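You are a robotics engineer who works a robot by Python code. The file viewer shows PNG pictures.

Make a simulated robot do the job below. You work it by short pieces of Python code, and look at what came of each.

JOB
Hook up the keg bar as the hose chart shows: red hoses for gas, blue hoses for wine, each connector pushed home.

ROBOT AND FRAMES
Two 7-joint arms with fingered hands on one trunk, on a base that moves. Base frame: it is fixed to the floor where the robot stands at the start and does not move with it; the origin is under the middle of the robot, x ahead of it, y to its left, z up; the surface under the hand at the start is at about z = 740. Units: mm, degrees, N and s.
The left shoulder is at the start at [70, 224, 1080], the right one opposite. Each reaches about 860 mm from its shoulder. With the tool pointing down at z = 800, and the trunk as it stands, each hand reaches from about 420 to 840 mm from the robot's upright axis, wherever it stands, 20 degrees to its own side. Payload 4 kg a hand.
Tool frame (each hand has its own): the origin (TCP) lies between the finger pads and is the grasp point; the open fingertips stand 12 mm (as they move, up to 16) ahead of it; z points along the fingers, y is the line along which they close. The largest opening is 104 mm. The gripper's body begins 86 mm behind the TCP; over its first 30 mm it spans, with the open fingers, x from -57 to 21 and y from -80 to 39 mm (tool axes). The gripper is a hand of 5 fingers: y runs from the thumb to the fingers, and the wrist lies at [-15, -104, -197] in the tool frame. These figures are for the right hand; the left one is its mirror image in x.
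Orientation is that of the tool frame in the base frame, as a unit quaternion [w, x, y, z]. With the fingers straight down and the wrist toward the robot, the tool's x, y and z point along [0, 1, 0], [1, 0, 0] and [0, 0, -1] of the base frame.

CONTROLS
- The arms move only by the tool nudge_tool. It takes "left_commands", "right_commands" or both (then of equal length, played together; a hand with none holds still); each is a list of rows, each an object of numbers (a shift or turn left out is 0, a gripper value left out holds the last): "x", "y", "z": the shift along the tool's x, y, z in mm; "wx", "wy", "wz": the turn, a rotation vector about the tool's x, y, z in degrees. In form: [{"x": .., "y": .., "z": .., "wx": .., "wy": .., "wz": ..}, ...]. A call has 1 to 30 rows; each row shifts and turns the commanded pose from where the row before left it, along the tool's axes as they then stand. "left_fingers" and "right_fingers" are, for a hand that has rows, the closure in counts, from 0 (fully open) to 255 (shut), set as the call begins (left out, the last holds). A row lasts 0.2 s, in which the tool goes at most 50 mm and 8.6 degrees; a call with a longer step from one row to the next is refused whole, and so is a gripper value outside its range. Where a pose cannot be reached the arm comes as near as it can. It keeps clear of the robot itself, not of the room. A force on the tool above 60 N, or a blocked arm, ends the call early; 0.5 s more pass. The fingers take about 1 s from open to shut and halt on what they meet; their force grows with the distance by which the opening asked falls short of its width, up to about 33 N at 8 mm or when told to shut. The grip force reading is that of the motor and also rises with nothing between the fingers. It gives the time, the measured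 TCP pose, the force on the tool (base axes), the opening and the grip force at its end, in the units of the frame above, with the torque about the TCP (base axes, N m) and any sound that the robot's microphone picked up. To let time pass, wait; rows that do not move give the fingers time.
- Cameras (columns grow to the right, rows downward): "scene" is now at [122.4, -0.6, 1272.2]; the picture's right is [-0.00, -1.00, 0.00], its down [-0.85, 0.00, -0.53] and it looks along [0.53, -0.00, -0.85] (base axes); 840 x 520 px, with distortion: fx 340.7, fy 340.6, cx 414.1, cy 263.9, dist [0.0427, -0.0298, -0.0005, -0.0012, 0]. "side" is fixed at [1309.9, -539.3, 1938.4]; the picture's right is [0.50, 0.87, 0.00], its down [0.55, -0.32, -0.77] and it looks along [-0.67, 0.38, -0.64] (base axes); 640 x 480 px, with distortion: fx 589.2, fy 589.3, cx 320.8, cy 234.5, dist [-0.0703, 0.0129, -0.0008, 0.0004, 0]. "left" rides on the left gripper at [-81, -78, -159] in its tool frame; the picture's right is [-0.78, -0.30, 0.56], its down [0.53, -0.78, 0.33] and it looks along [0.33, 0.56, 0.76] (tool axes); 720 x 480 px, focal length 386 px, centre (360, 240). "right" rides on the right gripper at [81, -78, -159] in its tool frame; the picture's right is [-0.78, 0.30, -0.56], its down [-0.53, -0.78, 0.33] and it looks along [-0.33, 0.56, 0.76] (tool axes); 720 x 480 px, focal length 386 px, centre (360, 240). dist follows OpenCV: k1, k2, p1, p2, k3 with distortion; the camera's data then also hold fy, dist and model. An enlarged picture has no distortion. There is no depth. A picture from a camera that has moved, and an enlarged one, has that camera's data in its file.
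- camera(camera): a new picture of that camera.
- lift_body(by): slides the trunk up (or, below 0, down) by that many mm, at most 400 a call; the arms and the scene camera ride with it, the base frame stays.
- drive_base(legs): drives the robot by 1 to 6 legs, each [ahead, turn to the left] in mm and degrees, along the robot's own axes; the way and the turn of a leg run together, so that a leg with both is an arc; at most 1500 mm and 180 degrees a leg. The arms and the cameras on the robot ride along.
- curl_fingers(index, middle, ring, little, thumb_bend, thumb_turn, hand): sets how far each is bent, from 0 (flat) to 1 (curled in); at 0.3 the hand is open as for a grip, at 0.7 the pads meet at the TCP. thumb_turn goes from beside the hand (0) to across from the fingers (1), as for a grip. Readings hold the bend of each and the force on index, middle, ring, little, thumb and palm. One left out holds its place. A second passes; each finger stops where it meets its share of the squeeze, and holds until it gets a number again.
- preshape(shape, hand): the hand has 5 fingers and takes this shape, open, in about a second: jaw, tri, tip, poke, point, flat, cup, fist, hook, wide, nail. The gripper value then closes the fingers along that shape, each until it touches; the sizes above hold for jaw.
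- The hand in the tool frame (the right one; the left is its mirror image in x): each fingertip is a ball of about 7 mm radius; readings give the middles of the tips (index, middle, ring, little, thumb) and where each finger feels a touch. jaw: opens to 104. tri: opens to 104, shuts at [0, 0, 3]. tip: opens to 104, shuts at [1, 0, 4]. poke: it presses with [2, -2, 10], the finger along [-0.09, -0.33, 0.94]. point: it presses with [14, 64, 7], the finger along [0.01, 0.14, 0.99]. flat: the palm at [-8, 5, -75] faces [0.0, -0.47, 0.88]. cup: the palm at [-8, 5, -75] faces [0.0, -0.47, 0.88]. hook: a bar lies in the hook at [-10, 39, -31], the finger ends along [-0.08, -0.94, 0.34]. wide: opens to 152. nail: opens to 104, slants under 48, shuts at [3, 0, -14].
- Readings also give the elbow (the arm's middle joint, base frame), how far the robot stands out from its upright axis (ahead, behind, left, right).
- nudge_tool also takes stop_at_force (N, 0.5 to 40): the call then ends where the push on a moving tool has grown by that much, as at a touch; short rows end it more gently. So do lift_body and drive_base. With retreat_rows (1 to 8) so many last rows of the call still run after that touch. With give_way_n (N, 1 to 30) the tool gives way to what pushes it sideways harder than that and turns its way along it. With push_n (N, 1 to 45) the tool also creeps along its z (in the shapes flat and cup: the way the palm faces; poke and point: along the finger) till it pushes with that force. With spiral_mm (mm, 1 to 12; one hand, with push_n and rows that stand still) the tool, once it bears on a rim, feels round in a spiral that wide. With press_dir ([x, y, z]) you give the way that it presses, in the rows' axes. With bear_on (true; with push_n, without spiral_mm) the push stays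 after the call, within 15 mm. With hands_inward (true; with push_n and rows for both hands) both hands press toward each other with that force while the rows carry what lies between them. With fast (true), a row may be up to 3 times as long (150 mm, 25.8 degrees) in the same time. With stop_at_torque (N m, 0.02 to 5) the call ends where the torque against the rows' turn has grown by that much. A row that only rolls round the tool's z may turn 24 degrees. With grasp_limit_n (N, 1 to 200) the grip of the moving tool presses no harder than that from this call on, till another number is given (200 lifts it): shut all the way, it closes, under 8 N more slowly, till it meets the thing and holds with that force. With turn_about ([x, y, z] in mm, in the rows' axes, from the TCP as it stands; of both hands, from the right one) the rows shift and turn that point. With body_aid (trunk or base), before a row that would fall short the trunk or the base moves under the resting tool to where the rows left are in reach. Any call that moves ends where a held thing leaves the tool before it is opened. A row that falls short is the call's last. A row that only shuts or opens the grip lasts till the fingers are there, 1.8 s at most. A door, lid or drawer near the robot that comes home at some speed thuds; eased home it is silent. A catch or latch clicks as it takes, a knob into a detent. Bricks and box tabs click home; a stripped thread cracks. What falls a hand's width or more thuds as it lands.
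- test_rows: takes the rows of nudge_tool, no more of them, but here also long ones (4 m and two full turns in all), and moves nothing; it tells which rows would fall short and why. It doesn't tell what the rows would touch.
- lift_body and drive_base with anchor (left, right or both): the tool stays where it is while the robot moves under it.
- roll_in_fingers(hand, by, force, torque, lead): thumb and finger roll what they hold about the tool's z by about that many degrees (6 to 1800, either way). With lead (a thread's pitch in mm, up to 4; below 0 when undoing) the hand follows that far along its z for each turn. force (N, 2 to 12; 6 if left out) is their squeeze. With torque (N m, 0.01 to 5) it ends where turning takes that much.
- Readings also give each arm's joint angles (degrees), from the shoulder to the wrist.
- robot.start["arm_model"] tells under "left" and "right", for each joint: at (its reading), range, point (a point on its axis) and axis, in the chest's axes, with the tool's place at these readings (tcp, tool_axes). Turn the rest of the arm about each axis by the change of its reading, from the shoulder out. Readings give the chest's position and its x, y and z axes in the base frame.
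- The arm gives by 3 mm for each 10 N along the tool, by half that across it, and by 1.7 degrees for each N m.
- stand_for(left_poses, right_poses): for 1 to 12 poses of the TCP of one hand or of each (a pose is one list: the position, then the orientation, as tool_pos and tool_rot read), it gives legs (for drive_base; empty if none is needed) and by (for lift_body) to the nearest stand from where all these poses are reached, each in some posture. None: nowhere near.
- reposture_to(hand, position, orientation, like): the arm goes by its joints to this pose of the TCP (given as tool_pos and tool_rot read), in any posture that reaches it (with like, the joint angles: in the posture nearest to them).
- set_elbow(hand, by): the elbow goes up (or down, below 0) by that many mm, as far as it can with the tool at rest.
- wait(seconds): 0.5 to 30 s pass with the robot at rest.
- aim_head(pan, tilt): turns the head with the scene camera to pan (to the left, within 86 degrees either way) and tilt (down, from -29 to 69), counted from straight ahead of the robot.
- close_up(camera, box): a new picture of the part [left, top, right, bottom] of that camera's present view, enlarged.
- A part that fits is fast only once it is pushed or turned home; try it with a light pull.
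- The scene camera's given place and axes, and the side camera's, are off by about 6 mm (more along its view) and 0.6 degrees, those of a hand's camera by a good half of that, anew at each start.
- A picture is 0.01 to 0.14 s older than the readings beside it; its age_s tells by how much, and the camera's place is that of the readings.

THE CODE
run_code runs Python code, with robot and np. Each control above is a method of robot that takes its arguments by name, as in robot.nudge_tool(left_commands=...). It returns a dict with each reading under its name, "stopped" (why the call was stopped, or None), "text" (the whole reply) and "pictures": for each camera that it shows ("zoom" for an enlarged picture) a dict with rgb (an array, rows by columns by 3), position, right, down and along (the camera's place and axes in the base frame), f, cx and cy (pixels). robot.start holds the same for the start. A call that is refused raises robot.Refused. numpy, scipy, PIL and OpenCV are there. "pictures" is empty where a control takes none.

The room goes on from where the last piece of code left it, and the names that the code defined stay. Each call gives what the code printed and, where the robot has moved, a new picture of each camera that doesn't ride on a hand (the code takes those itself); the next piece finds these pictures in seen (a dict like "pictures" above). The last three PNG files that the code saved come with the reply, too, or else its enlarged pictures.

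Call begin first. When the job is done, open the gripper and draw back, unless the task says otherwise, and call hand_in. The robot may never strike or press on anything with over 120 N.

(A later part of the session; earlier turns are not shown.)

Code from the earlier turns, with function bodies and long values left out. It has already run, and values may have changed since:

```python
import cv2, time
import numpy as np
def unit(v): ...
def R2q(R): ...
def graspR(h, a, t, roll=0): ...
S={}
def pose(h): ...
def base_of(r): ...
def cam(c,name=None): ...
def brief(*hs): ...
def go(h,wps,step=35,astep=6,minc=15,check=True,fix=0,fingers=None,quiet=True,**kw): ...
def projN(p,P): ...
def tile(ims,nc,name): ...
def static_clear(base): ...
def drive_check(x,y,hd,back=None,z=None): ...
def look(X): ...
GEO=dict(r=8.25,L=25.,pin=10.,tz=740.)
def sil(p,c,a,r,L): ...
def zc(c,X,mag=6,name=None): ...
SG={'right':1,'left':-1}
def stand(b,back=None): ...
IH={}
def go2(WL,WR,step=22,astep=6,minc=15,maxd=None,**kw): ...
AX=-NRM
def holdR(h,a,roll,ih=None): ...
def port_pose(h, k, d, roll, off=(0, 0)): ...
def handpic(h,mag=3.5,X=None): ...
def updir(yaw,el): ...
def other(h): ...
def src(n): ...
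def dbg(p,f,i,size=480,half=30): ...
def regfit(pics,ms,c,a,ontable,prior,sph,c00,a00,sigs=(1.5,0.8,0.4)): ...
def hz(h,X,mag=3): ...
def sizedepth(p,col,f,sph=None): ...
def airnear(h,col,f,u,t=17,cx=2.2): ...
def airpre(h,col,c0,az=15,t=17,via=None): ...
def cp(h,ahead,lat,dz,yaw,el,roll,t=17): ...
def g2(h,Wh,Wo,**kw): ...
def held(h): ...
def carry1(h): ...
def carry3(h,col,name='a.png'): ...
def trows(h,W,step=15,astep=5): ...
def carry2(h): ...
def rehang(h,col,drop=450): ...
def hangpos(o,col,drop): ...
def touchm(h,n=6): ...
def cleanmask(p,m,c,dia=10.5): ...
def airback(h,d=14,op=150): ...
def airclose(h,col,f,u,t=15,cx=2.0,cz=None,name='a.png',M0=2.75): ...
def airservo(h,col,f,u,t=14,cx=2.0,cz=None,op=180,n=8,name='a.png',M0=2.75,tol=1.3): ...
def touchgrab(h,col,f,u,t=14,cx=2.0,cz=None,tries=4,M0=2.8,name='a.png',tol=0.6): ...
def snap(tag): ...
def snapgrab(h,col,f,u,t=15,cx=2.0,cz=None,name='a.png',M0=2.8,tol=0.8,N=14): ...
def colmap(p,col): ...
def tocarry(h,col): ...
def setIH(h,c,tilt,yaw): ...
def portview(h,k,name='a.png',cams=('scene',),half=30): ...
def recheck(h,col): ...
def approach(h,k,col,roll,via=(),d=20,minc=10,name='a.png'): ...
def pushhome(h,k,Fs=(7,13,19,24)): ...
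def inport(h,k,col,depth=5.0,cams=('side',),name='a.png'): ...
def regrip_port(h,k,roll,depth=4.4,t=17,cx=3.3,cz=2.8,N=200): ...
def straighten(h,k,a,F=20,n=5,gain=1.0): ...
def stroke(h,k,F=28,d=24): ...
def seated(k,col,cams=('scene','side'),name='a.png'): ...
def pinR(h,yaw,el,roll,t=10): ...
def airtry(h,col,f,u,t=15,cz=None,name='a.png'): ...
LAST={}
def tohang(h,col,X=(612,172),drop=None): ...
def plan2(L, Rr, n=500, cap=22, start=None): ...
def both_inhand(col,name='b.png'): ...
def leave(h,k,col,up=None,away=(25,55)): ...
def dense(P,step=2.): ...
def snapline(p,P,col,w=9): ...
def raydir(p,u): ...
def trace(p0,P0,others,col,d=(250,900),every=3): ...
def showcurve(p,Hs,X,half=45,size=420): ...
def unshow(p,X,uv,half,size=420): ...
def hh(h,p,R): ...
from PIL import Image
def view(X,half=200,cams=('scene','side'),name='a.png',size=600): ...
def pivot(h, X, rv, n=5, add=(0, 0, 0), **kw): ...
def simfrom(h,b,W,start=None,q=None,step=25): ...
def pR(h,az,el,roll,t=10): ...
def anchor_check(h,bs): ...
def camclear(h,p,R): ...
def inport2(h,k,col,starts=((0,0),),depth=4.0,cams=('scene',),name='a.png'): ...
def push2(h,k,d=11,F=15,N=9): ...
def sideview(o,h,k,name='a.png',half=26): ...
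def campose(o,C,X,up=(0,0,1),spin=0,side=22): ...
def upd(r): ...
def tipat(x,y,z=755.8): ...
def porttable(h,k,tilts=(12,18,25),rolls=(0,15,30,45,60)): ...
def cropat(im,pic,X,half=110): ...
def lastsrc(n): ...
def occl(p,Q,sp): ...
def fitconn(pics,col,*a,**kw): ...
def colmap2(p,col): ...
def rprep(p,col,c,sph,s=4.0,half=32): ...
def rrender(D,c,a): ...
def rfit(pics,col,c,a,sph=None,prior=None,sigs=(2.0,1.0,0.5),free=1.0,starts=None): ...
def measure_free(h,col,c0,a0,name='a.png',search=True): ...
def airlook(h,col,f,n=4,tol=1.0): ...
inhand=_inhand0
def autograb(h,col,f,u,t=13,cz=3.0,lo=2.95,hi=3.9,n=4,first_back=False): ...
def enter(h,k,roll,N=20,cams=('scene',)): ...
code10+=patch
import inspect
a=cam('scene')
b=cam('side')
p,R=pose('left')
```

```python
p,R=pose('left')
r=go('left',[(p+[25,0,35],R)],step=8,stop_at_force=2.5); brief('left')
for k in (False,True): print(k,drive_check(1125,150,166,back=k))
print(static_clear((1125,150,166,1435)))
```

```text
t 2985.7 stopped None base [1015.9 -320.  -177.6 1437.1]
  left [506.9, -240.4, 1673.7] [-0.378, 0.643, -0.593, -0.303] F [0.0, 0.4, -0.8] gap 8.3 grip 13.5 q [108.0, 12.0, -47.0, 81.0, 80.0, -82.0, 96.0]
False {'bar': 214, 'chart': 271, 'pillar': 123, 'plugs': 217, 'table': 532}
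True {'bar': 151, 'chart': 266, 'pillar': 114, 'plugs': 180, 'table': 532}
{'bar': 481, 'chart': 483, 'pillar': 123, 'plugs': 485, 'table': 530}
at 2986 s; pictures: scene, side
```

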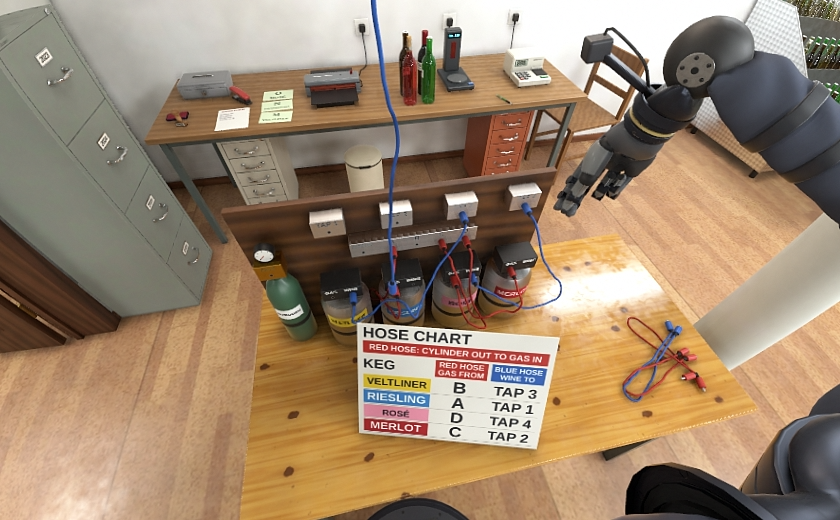

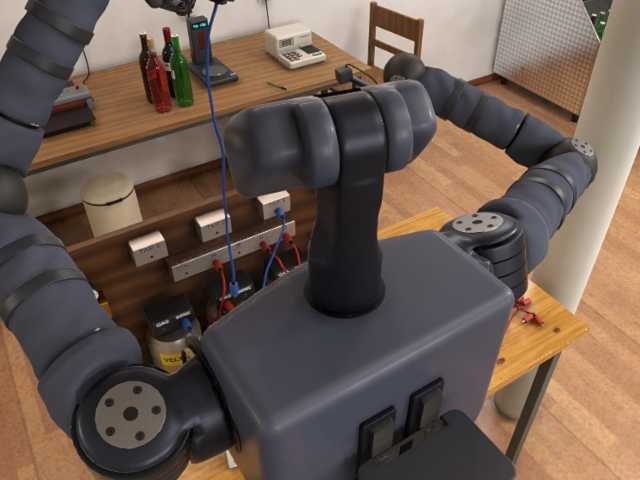

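```python
M=touchm('left',5)
if M and M<3.8:
    stand((1125,150,166,1435),back=False); brief('left'); touchm('left',4); look([612,215,1200])
```

```text
touch z [3.9 2.2 3. ] M 3.01 dz [ 1.1 -1.8 -0.2] dx [ 1.3  0.5 -0.5] x [-7.8  9.5 -0.1] y [ 8.   5.9 -7. ] gap 8.4 F [6.2, 6.8, 12.8]
drive clear [(123, False)] end 123
base [1126.8, 139.9, 162.9]
t 3001.9 stopped None base [1127.3  139.1  162.9 1437.5]
  left [671.5, 385.8, 1674.7] [0.425, -0.533, 0.694, 0.234] F [0.3, 0.3, -0.4] gap 7.2 grip 13.7 q [108.0, 12.0, -47.0, 81.0, 80.0, -82.0, 96.0]
   touch z [4.  1.9 3. ] M 2.97 dz [ 0.4 -2.1 -0.2] dx [ 1.  -1.2 -0.6] x [-7.5  7.8 -0.2] y [ 9.3  7.  -6.9] gap 7.2 F [6.4, 7.3, 12.8]
at 3005 s; pictures: scene, side
```

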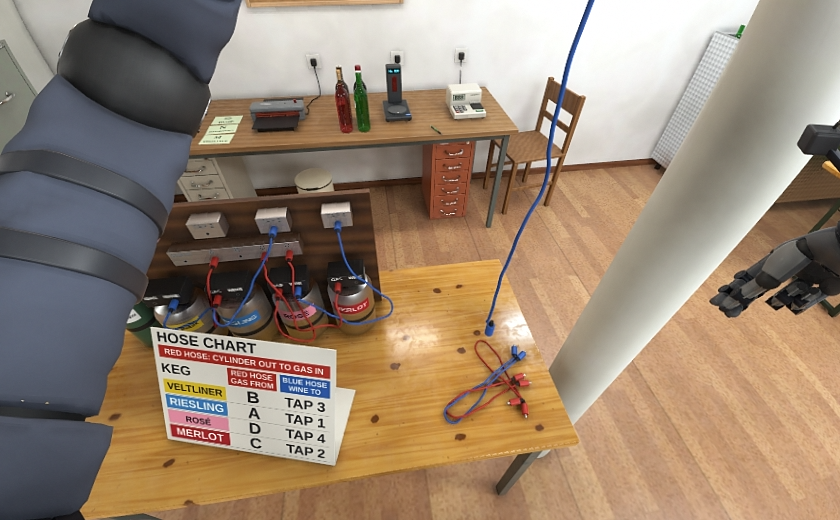

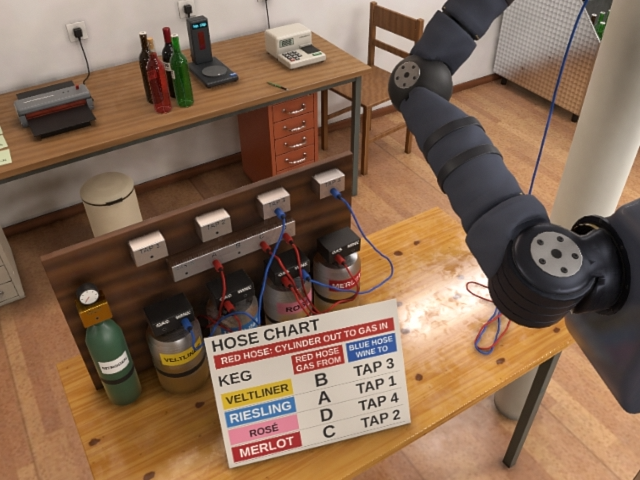

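```python
upd(robot.drive_base(legs=[[0,3.5]])); print(base_of(S))
hd=base_of(S)[2]
r=go('left',[(np.array([612,215,1590]),graspR('left',updir(hd+SG['left']*90,42),10,SG['left']*10))],step=12,astep=3); brief('left'); M=touchm('left',5)
p,R=pose('left'); look(p)
f=inhand('left','blue',name='a.png',M=M); print(IH['left'])
```

```text
(1130.0, 141.3, 166.43763208861753, 1436.7)
t 3012.4 stopped None base [1127.3  139.6  166.4 1438. ]
  left [609.9, 211.7, 1589.7] [0.396, -0.535, 0.717, 0.208] F [0.4, -0.4, 0.4] gap 7.5 grip 13.8 q [92.0, 32.0, -40.0, 93.0, 90.0, -86.0, 78.0]
   touch z [3.9 2.1 2. ] M 2.69 dz [ 1.  -1.9 -1.2] dx [-0.7 -0.7 -0.3] x [-7.9  8.3  0.1] y [ 9.   5.8 -7.1] gap 8.5 F [7.1, 7.0, 13.2]
left c [-5.25  1.26  2.22] tilt 20.6 yaw 0.4 tip [-25.8    1.42   9.94] [35, 20] (0.19, 0.16, 2.42, [3.3])
(array([-5.25,  1.26,  2.22]), array([-0.94,  0.01,  0.35]))
at 3017 s; pictures: scene, side, a.png
```

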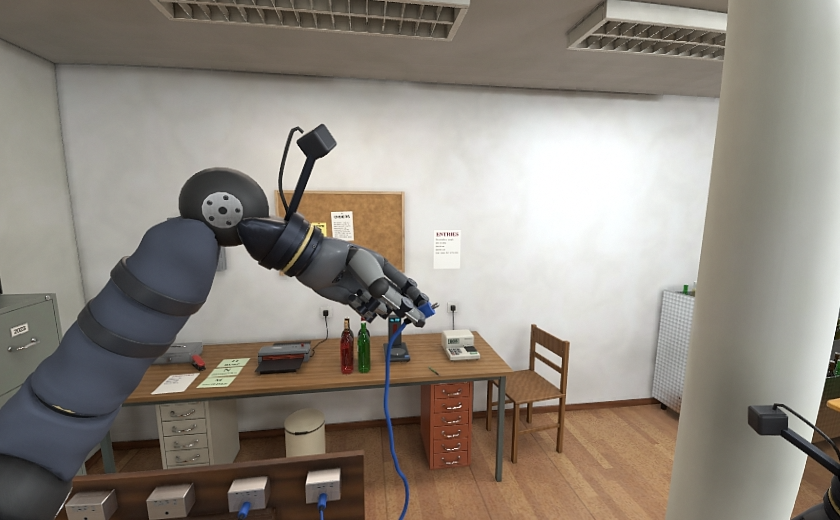

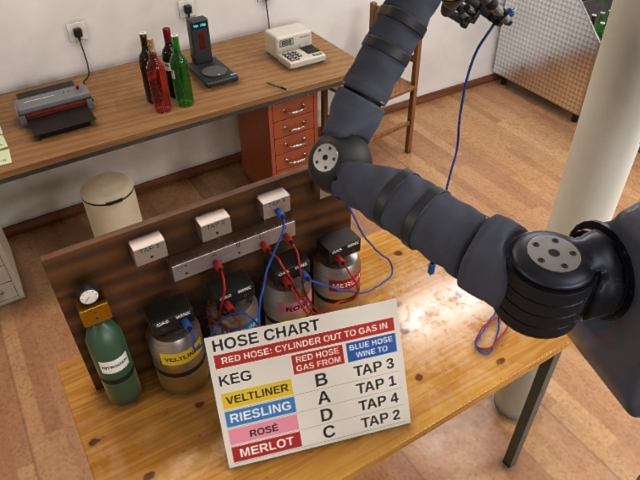

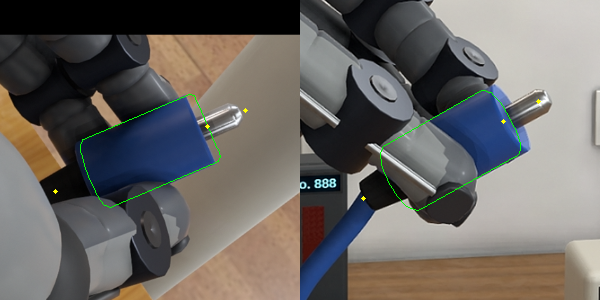

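```python
print(S['right_fingertips'])
c0=hangpos('left','blue',575); print(c0)
u,f=airpre('right','blue',c0); tile(f['ims'],2,'a.png'); brief('right')
```

```text
[[9.5, 4.7, 4.2], [-9.6, 1.6, 3.4], [-24.9, -5.4, -64.2], [-37.5, -7.0, -69.1], [0.6, 1.6, 1.2]]
guess [ 601.17  179.68 1014.57] blobs [array([ 585.,  168., 1015.]), array([ 707.,   26., 1015.]), array([ 663.,  406., 1015.]), array([ 688.,  -50., 1015.])]
[ 585.46  168.17 1014.57]
settled after 2
free [ 585.41  168.77 1022.84] [ 0.02 -0.02 -1.  ] [100, 97] (7.3, 0.1, 0, [0.6])
t 3033.0 stopped None base [1127.1  139.3  166.4 1437.1]
  right [660.9157600129829, 154.119421081928, 1019.0034447079522] [-0.14900897870069485, 0.7782210731667506, -0.20001728100100047, -0.576334427955448] F [0.2, 0.7, -0.5] gap 41.9 grip 0.0 q [50.0, 4.0, -116.0, 92.0, -34.0, -79.0, 30.0]
at 3033 s; pictures: scene, side, a.png
```

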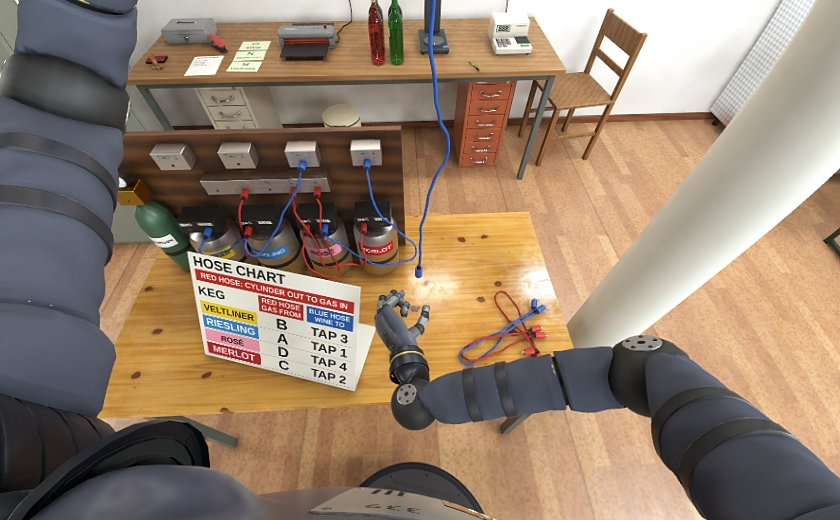

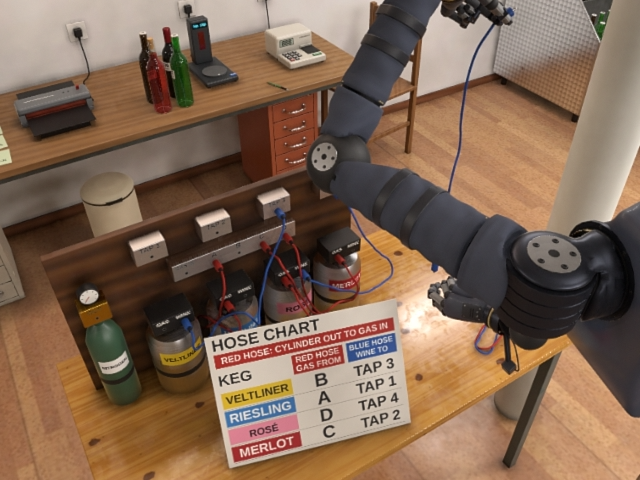

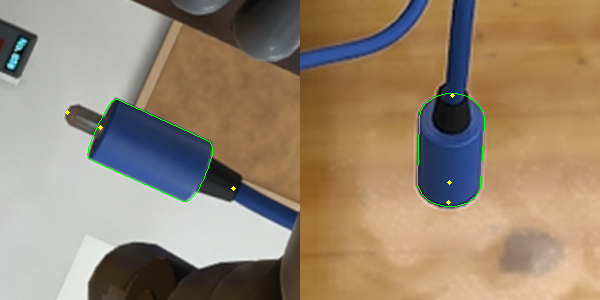

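```python
ok=autograb('right','blue',f,u,t=15,cz=3.0,n=3); print(ok); brief('right'); print(IH['right'])
```

```text
free [ 585.57  168.69 1023.02] [ 0.03 -0.02 -1.  ] [100, 95] (6.1, 0.1, 0, [0.5])
free [ 585.55  168.68 1023.01] [ 0.02 -0.02 -1.  ] [100, 95] (6.2, 0.1, 0, [0.5])
   touch z [3.8 2.  2.8] M 2.85 dz [-0.5 -1.8 -0.5] dx [0.6 1.3 0.2] x [ 9.1 -8.   0. ] y [  5.    4.9 -11.1] gap 8.5 F [6.6, 6.7, 13.7]
   touch z [3.9 1.8 2.9] M 2.87 dz [-0.4 -2.  -0.4] dx [0.3 1.3 0.4] x [ 8.8 -8.   0.2] y [  4.7   5.1 -11.2] gap 8.5 F [6.6, 6.7, 13.6]
try 0 cz 3.0 M 2.87
free [ 584.77  168.46 1022.4 ] [ 0.06  0.01 -1.  ] [100, 96] (6.6, 0.1, 0, [0.1])
free [ 584.81  168.98 1022.15] [ 0.05  0.01 -1.  ] [100, 95] (5.2, 0.1, 0, [0.6])
free [ 584.83  168.98 1022.18] [ 0.06  0.02 -1.  ] [100, 97] (7.4, 0.1, 0, [0.6])
   touch z [4.  2.2 2.9] M 3.04 dz [ 0.  -1.6 -0.5] dx [0.2 0.1 0.4] x [ 9.  -9.  -0.1] y [ 8.9 10.1 -6. ] gap 11.2 F [7.4, 6.0, 13.5]
   touch z [3.8 2.  3.3] M 3.01 dz [-0.2 -1.8 -0.1] dx [0.4 0.2 0.6] x [ 9.2 -8.9  0.1] y [ 8.9 10.  -6.2] gap 11.2 F [7.3, 6.0, 13.5]
try 1 cz 3.32 M 3.01
True
t 3069.5 stopped None base [1128.2  140.4  166.4 1438.8]
  right [587.2, 164.5, 1024.8] [-0.16, 0.784, -0.188, -0.57] F [-0.3, 0.3, 0.3] gap 11.2 grip 14.0 q [54.0, 4.0, -112.0, 83.0, -29.0, -67.0, 29.0]
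(array([2. , 0. , 2.4]), array([0.95, 0.  , 0.33]))
at 3070 s; pictures: scene, side, b.png, a.png
```

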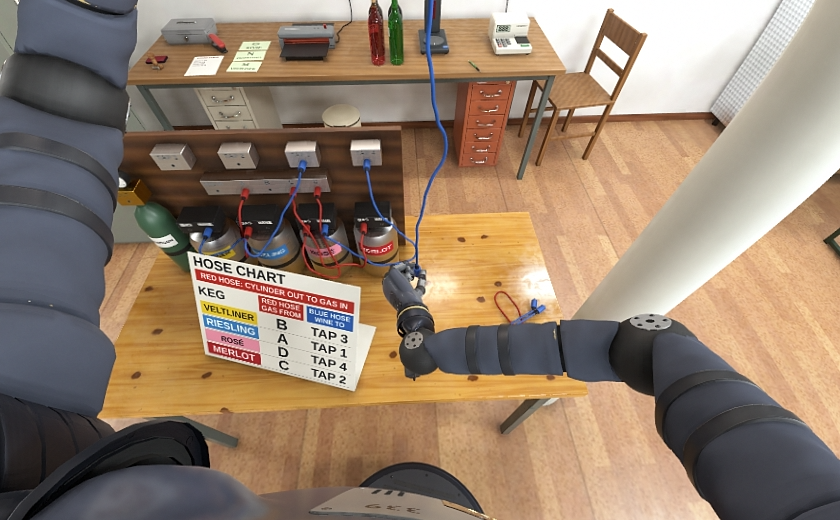

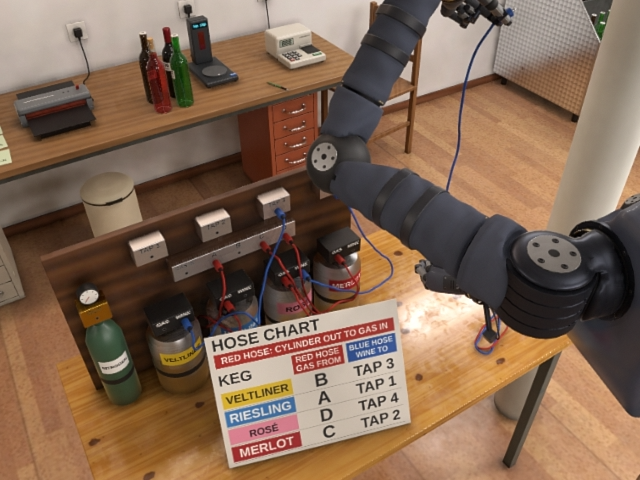

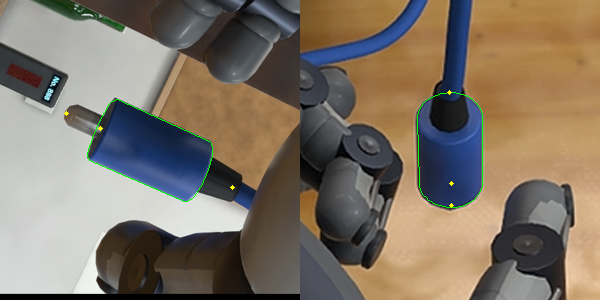

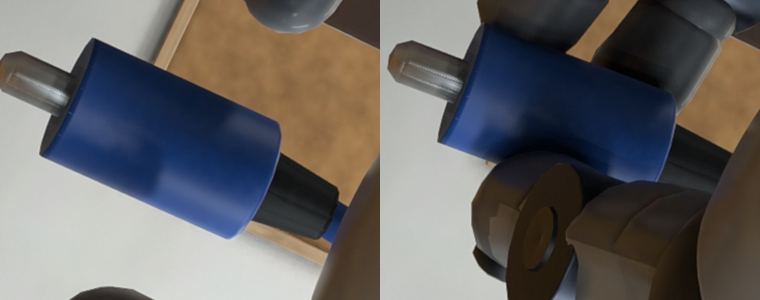

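```python
ok=tocarry('right','blue'); print(ok); brief('left','right')
```

```text
touch z [4.4 1.7 2.2] M 2.78 dz [ 0.8 -2.4 -1.2] dx [ 0.5 -1.4  0.2] x [-7.3  7.6 -0.1] y [ 9.6  6.  -7.6] gap 9.0 F [6.6, 6.0, 11.9]
   touch z [3.5 1.6 2.8] M 2.65 dz [-0.3 -2.   0.2] dx [ 0.2 -0.3  0.4] x [ 7.8 -9.3  0. ] y [ 9.4  8.9 -6.6] gap 10.5 F [7.1, 5.4, 12.4]
   touch z [4.1 2.4 2.2] M 2.93 dz [ 1.6 -1.6 -0.8] dx [ 0.2 -1.  -0.5] x [-8.8  9.2 -1.1] y [ 8.8  5.8 -7.6] gap 8.3 F [6.8, 5.3, 12.1]
   touch z [4.6 2.  3.6] M 3.40 dz [ 0.8 -1.6  0. ] dx [-0.   0.3  0.4] x [ 8.4 -8.7 -0.8] y [ 8.1  8.5 -6.4] gap 10.9 F [7.3, 5.7, 12.8]
   gap 9.0 F [7.1, 6.3, 0.0, 0.1, 12.9, 0.0] d [[-0.2, -2.5, 1.0], [-1.4, -2.9, -1.4], [-0.6, 4.9, -1.1]] touch [[-9.0, 8.5, 3.3], [7.9, 5.8, 2.1], [-0.1, -7.0, 1.7]]
   gap 11.2 F [7.3, 5.5, 0.0, 0.1, 12.7, 0.0] d [[0.2, -3.8, 1.2], [0.1, -5.1, -1.8], [-0.2, 4.5, -0.7]] touch [[9.0, 7.8, 3.3], [-8.9, 9.0, 1.8], [0.0, -7.3, 3.1]]
left c [-4.5   0.75  1.04] tilt 22.2 yaw -1.3 tip [-24.82   0.24   9.32] [46, 15] (0.15, 0.049, 0.34, [-1.2])
right c [0.76 1.76 4.07] tilt 15.1 yaw -2.6 tip [21.93  0.76  9.79] [23, 14] (0.22, 0.101, 0.38, [-4.2])
True
t 3089.2 stopped None base [1127.7  139.8  166.4 1438.9]
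  left [580.3652671024988, 162.2432483176541, 1303.7849344861684] [-0.3660678172668337, 0.8809807458861958, -0.2997762766432923, -0.0012093391511633306] F [-0.1, 0.1, -0.6] gap 8.9 grip 13.5 q [77.0, 38.0, -59.0, 102.0, 79.0, -102.0, 129.0]
  right [629.2404441162751, 366.26377841307374, 1302.4115534465077] [-0.08839132907728038, -0.08325368311400476, 0.9255246709511376, -0.3586919021286843] F [0.1, -0.2, -0.2] gap 11.1 grip 14.3 q [77.0, 38.0, -60.0, 102.0, 79.0, -101.0, 129.0]
at 3089 s; pictures: scene, side, a.png
```

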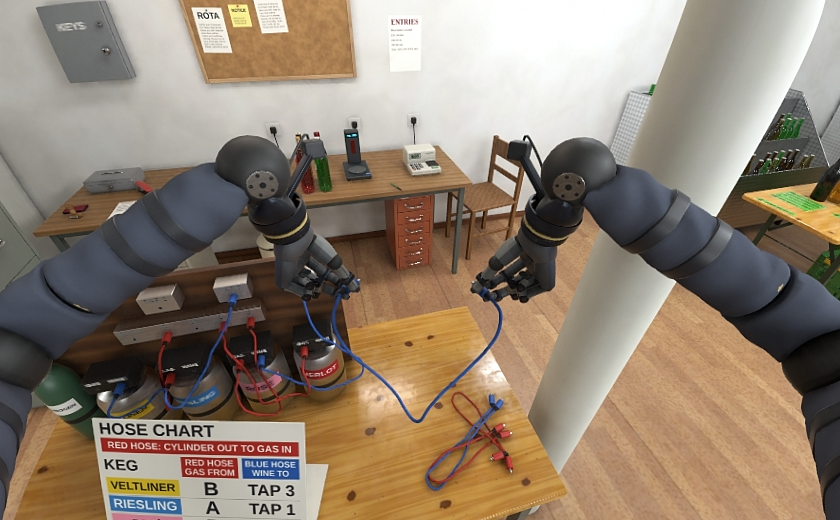

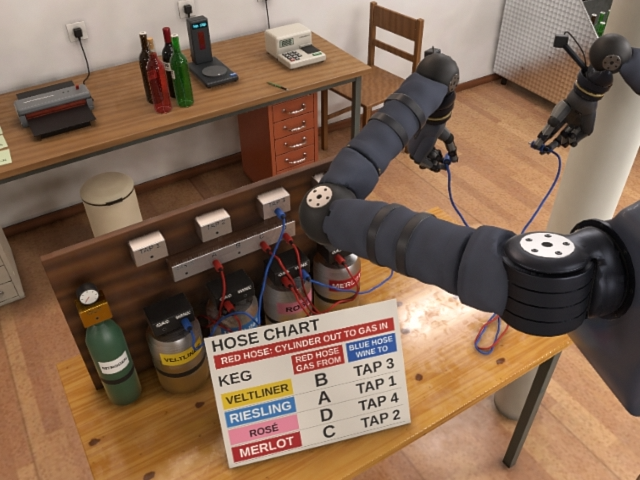

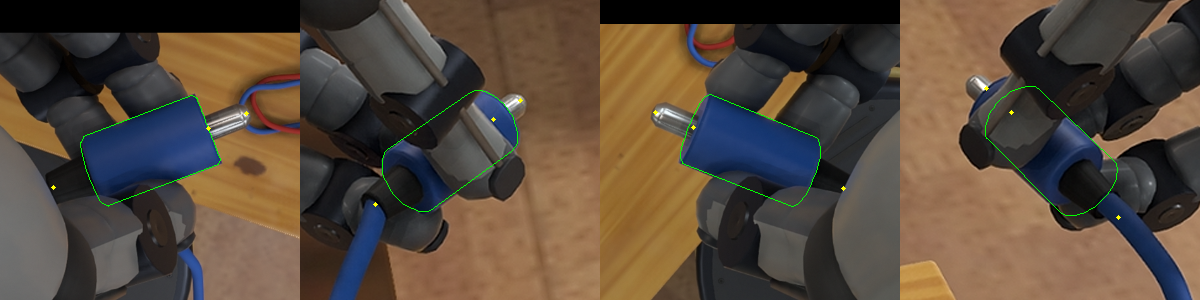

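```python
both_inhand('blue')
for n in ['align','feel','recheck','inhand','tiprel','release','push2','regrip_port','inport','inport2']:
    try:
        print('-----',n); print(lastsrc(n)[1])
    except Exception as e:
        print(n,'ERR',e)
```

```text
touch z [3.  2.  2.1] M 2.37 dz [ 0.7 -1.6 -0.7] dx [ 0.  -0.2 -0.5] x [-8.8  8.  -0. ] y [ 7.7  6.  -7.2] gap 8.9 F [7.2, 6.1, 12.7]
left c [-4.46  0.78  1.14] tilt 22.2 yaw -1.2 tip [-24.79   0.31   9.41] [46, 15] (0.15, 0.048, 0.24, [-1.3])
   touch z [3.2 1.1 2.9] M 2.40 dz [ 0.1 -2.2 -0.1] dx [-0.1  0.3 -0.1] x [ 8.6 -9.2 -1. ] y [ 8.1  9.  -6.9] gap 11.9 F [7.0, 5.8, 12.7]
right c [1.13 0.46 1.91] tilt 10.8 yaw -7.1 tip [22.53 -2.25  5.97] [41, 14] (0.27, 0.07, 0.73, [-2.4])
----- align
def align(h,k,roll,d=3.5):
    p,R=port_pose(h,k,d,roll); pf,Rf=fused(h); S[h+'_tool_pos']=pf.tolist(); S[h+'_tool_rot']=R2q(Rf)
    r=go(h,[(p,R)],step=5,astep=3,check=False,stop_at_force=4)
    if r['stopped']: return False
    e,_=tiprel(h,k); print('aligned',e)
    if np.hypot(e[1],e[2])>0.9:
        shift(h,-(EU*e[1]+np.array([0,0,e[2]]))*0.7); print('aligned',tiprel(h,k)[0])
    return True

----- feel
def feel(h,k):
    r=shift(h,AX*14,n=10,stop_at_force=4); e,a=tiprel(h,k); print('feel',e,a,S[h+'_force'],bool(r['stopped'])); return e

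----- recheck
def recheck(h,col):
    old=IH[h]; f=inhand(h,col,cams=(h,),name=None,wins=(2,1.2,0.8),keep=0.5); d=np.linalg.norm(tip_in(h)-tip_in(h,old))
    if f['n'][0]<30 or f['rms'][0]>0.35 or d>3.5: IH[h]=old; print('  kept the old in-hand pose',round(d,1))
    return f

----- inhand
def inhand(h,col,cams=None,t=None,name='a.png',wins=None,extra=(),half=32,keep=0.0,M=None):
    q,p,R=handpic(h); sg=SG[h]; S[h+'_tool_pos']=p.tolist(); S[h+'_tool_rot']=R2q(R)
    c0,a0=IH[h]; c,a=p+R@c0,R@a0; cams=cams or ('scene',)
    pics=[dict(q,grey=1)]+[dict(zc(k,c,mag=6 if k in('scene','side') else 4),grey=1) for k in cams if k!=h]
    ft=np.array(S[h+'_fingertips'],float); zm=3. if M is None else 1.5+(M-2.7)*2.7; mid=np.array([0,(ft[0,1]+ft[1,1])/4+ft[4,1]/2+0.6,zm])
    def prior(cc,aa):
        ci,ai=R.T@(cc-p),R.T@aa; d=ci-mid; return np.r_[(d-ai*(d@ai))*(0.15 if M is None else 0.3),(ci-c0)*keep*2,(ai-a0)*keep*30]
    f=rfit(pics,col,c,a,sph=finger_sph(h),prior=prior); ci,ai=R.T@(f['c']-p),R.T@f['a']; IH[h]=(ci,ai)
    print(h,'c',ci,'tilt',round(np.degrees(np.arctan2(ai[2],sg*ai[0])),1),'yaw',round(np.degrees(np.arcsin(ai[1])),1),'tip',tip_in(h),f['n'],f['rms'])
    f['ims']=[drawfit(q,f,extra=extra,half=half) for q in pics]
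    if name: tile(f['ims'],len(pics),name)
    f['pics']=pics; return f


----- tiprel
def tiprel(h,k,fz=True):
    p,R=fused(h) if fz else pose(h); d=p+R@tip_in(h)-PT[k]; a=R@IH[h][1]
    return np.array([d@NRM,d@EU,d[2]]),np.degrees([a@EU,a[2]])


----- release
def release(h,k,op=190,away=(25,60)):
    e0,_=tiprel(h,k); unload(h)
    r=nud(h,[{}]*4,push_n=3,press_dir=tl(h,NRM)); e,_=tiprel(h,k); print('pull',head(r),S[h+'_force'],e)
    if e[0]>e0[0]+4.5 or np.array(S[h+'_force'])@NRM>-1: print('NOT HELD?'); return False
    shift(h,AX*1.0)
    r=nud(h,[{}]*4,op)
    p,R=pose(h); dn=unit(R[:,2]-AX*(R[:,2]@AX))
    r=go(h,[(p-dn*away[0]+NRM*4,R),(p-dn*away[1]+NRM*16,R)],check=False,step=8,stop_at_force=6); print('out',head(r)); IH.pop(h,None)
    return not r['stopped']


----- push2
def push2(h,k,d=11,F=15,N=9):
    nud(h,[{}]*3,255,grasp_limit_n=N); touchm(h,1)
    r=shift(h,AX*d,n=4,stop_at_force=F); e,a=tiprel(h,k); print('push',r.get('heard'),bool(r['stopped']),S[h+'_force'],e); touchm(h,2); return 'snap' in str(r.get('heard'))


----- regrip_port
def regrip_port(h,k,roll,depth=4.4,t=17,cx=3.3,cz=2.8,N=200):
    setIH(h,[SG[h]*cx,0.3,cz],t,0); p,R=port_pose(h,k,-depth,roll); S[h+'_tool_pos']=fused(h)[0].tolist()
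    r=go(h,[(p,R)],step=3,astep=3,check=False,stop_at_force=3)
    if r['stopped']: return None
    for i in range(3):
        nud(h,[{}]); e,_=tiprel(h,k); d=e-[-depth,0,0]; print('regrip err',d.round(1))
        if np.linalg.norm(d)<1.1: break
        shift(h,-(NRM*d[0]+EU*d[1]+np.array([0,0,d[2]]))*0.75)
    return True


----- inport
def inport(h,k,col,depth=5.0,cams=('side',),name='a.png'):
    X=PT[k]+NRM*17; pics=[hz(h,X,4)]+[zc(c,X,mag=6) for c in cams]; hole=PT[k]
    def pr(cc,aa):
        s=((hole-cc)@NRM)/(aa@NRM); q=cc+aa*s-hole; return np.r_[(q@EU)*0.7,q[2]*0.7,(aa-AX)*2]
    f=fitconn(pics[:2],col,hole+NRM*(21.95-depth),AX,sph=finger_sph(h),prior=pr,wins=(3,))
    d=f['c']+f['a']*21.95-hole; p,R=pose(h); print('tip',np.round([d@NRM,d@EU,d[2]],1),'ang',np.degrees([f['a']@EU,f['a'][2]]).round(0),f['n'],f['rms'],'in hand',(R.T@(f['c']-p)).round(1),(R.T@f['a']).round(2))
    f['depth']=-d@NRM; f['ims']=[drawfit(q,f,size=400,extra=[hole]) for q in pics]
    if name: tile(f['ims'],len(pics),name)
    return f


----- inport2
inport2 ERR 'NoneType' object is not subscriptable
at 3094 s; pictures: scene, side, b.png
```

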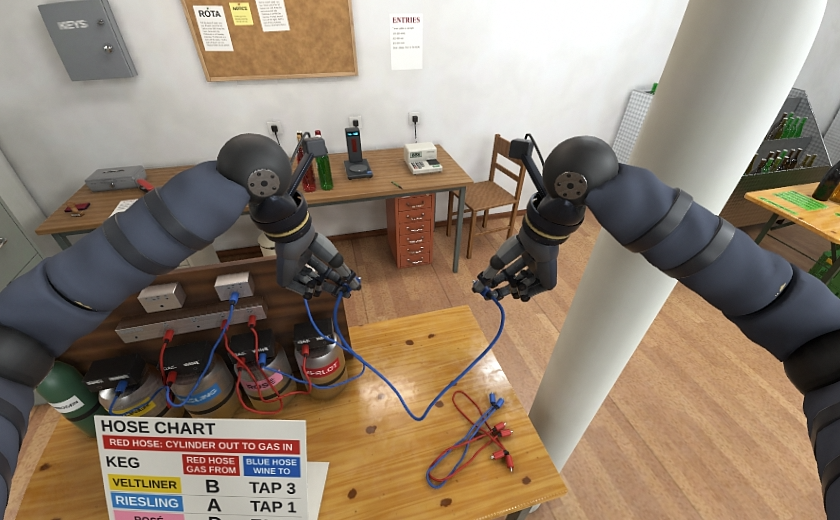

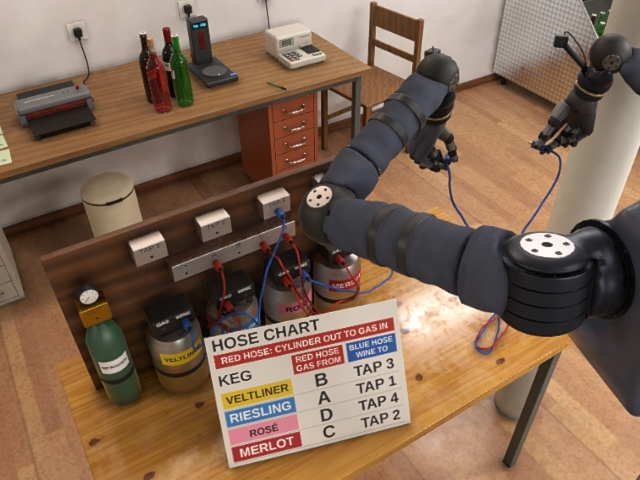

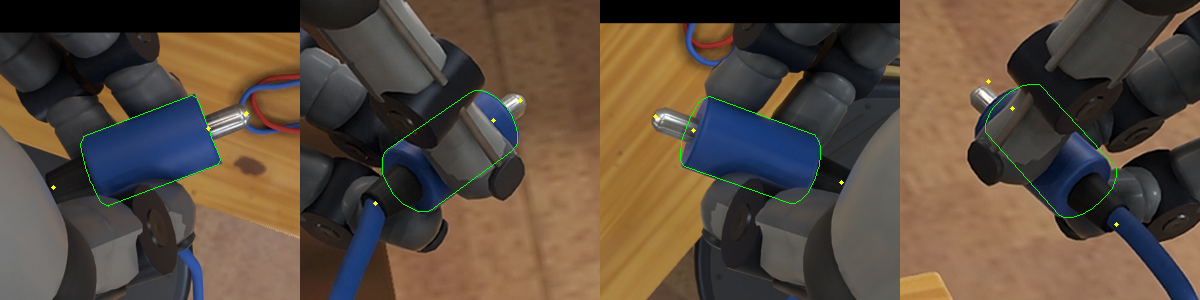

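```python
code_='''
def crops(h,cams=('scene',),half=30,size=600,name='a.png'):
    q,p,R=handpic(h); S[h+'_tool_pos']=p.tolist(); S[h+'_tool_rot']=R2q(R); c=p+R@IH[h][0]
    pics=[q]+[zc(k,c,mag=6 if k in('scene','side') else 4) for k in cams]; ims=[]; Ms=[]
    for pic in pics:
        im=np.asarray(pic['rgb']).astype(np.uint8); kk=pic['f']/((c-pic['position'])@pic['along']); u=projN(pic,c); s=size/(2*half*kk)
        M=np.float32([[s,0,size/2-s*u[0]],[0,s,size/2-s*u[1]]]); im=cv2.warpAffine(im,M,(size,size),flags=cv2.INTER_CUBIC)
        im=(255*(im/255.)**0.7).astype(np.uint8)
        for g in range(0,size,50):
            for g2_ in range(0,size,50): cv2.circle(im,(g,g2_),1,(0,255,0),-1)
        ims.append(im); Ms.append((s,u))
    tile(ims,len(ims),name); LAST['crops']=dict(pics=pics,Ms=Ms,p=p,R=R,size=size,h=h,ims=ims)
def manual(pts,name='b.png',setit=True):
    # pts: (picture, place along the axis from the body's middle, column in the tile, row)
    from scipy.optimize import least_squares
    C=LAST['crops']; h=C['h']; p,R=C['p'],C['R']; c0,a0=IH[h]; size=C['size']
    T=lambda i,X:(projN(C['pics'][i],X)-C['Ms'][i][1])*C['Ms'][i][0]+size/2
    def res(x):
        c=p+R@x[:3]; a=R@unit(x[3:]); r=[(T(i,c+a*s)-[u-i*size,v])/5 for i,s,u,v in pts]
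        return np.r_[np.concatenate(r),(x[:3]-c0)*0.05,(x[3:]-a0)*2]
    o=least_squares(res,np.r_[c0,a0]); ci,ai=o.x[:3],unit(o.x[3:]); sg=SG[h]
    if setit: IH[h]=(ci,ai)
    print(h,'c',ci,'tilt',round(np.degrees(np.arctan2(ai[2],sg*ai[0])),1),'yaw',round(np.degrees(np.arcsin(ai[1])),1),'tip',ci+ai*21.95,'res px',(o.fun[:2*len(pts)]*5).round(0))
    ims=[]
    for i,im in enumerate(C['ims']):
        im=im.copy(); V,_=sil(C['pics'][i],p+R@ci,R@ai,GEO['r'],GEO['L']); V=((np.asarray(V)-C['Ms'][i][1])*C['Ms'][i][0]+size/2).round().astype(np.int32)
        cv2.polylines(im,[V],True,(0,255,0),1)
        for s in (21.95,13.25,-13.25): cv2.circle(im,tuple(int(v) for v in T(i,p+R@(ci+ai*s))),3,(255,255,0),-1)
        ims.append(im)
    tile(ims,len(ims),name)
'''
code10+=code_; exec(code_)
crops('right')
```

```text
at 3094 s; pictures: a.png
```

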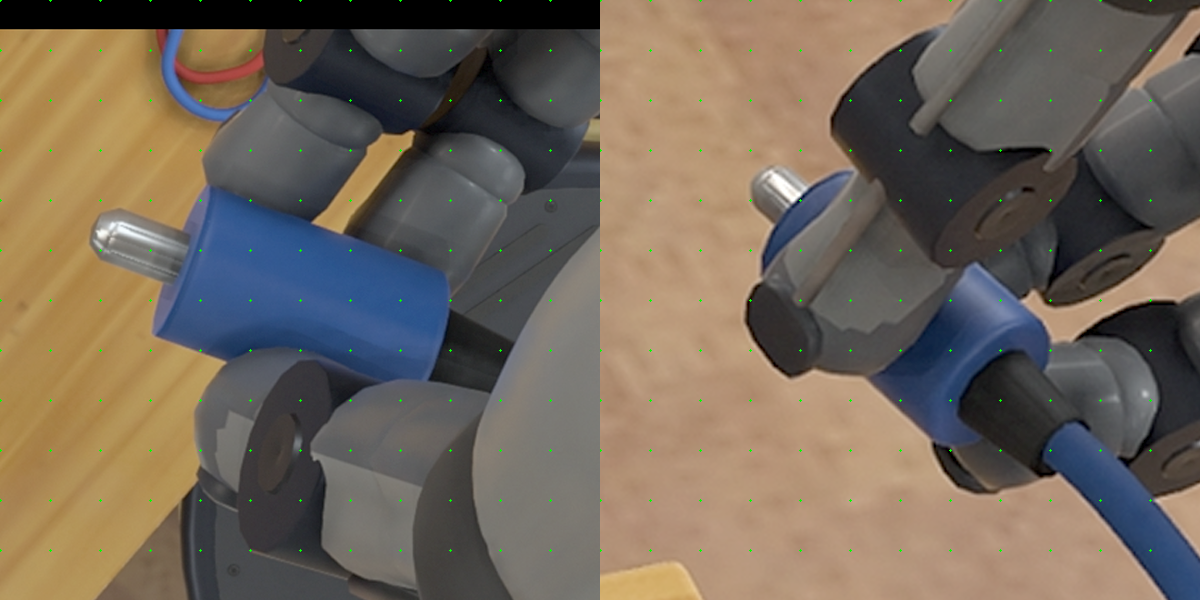

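```python
manual([(0,21.95,96,233),(0,13.25,182,259),(0,-13.25,426,341),(1,21.95,768,183),(1,-13.25,992,384)])
```

```text
right c [0.43 0.71 1.95] tilt 17.6 yaw -4.6 tip [21.29 -1.03  8.56] res px [ 3. -4. -0. -1.  2.  2. -8. -3.  3.  2.]
at 3094 s; pictures: b.png
```

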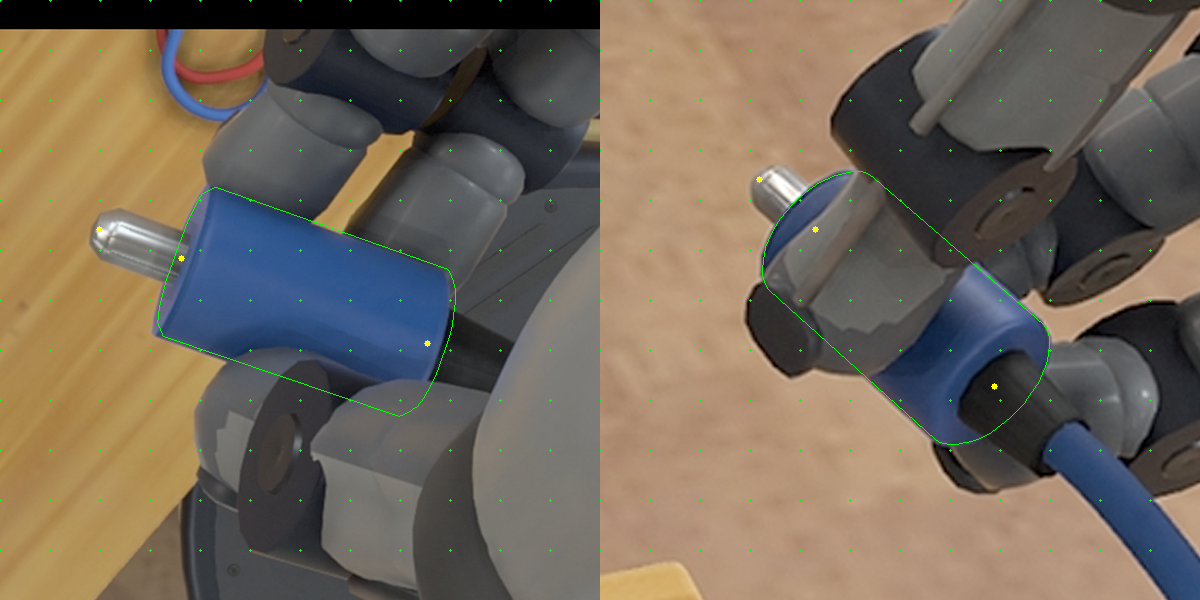

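```python
bb=plan2(('T1',35),('RiW',40),start=(1020,-313,182,1400))
for k in (False,True): print(k,drive_check(bb[0],bb[1],bb[2],back=k))
print(static_clear(tuple(bb)))
```

```text
stand [1032. -304.  184. 1436.] [(23, [66, 12, -68, 65, 47, -85, 148]), (22, [58, 15, -59, 77, 39, -93, 150]), (30, [41, 19, -51, 68, 36, -77, 142]), (29, [31, 18, -41, 79, 27, -84, 141])]
False {'bar': 183, 'chart': 273, 'pillar': 183, 'plugs': 216, 'table': 538}
True {'bar': 185, 'chart': 273, 'pillar': 138, 'plugs': 208, 'table': 538}
{'bar': 186, 'chart': 274, 'pillar': 535, 'plugs': 213, 'table': 535}
at 3094 s; pictures: none, as the robot has not moved
```

```python
stand(bb); brief('left','right'); touchm('left',3); touchm('right',3); look([420,-280,1080])
```

```text
drive clear [(183, False), (138, True)] end 186
base [1041.3, -311.7, -175.8]
t 3104.1 stopped None base [1041.2 -311.5 -175.7 1439.3]
  left [515.0, -459.4, 1304.5] [-0.36, 0.918, -0.157, -0.059] F [0.6, 0.2, 0.3] gap 9.0 grip 13.9 q [77.0, 37.0, -59.0, 102.0, 79.0, -102.0, 129.0]
  right [495.6, -249.2, 1302.8] [-0.033, -0.222, 0.903, -0.366] F [-0.4, -0.7, -0.2] gap 12.8 grip 14.0 q [77.0, 38.0, -60.0, 102.0, 79.0, -101.0, 130.0]
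   touch z [3.6 2.  2.2] M 2.59 dz [ 0.6 -2.1 -0.9] dx [0.4 0.7 0.4] x [-7.7  8.3 -0.1] y [ 8.9  5.8 -6.1] gap 9.0 F [7.2, 5.9, 12.5]
   touch z [4.3 1.2 1.9] M 2.47 dz [ 1.4 -1.9 -0.9] dx [ 0.9 -0.6  1.3] x [ 8.2 -9.   0.2] y [ 7.8  8.7 -6.1] gap 12.8 F [6.4, 5.1, 11.6]
at 3108 s; pictures: scene, side
```

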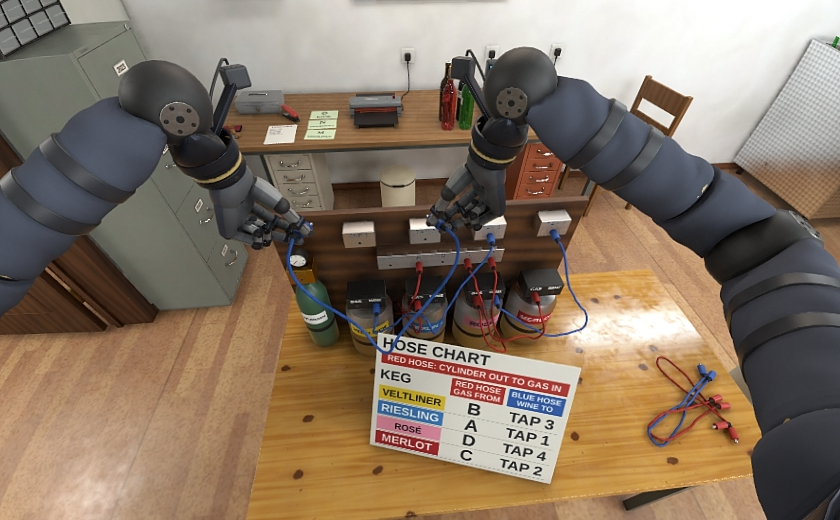

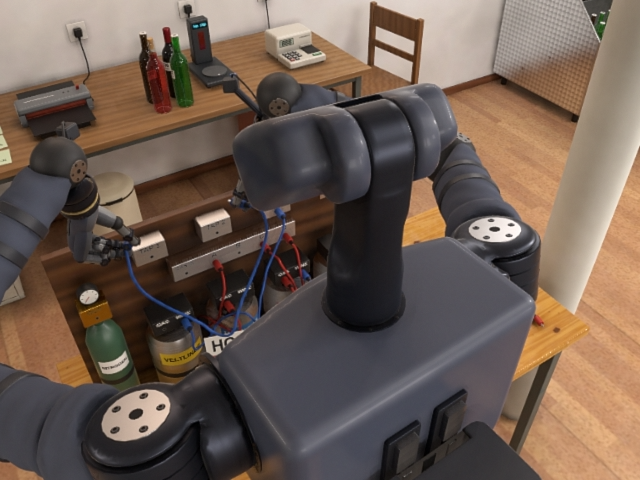

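```python
RL=holdR('left',AX,35)
r=go2([(np.array([445,-455,1300]),RL),(np.array([440,-450,1260]),RL)],[port_pose('right','RiW',30,40,off=(-5,330)),port_pose('right','RiW',30,40,off=(-5,190))],step=15,astep=5,minc=10,maxd=420)
brief('left','right'); touchm('left',2); touchm('right',2); view([430,-290,1040],half=200)
```

```text
t 3111.9 stopped None base [1042.  -311.7 -175.6 1430. ]
  left [440.0, -452.0, 1258.1] [-0.291, 0.935, 0.08, -0.186] F [-0.9, 0.1, -0.7] gap 9.0 grip 13.8 q [78.0, 28.0, -67.0, 93.0, 62.0, -102.0, 158.0]
  right [448.8, -229.0, 1149.8] [-0.126, 0.079, 0.93, -0.335] F [1.0, 1.0, -0.7] gap 11.6 grip 13.7 q [65.0, 35.0, -68.0, 96.0, 62.0, -92.0, 162.0]
   touch z [3.8 2.  2.3] M 2.72 dz [ 0.6 -2.7 -0.8] dx [-0.1  0.3  0.4] x [-7.7  8.  -0.1] y [ 9.   5.6 -6.4] gap 9.0 F [7.2, 5.6, 11.8]
   touch z [4.2 1.  2.1] M 2.47 dz [ 1.4 -2.  -0.7] dx [ 0.5 -0.5  0.3] x [ 7.8 -8.9 -1.2] y [ 8.2  9.  -6.4] gap 11.6 F [6.8, 5.3, 12.2]
at 3113 s; pictures: scene, side, a.png
```

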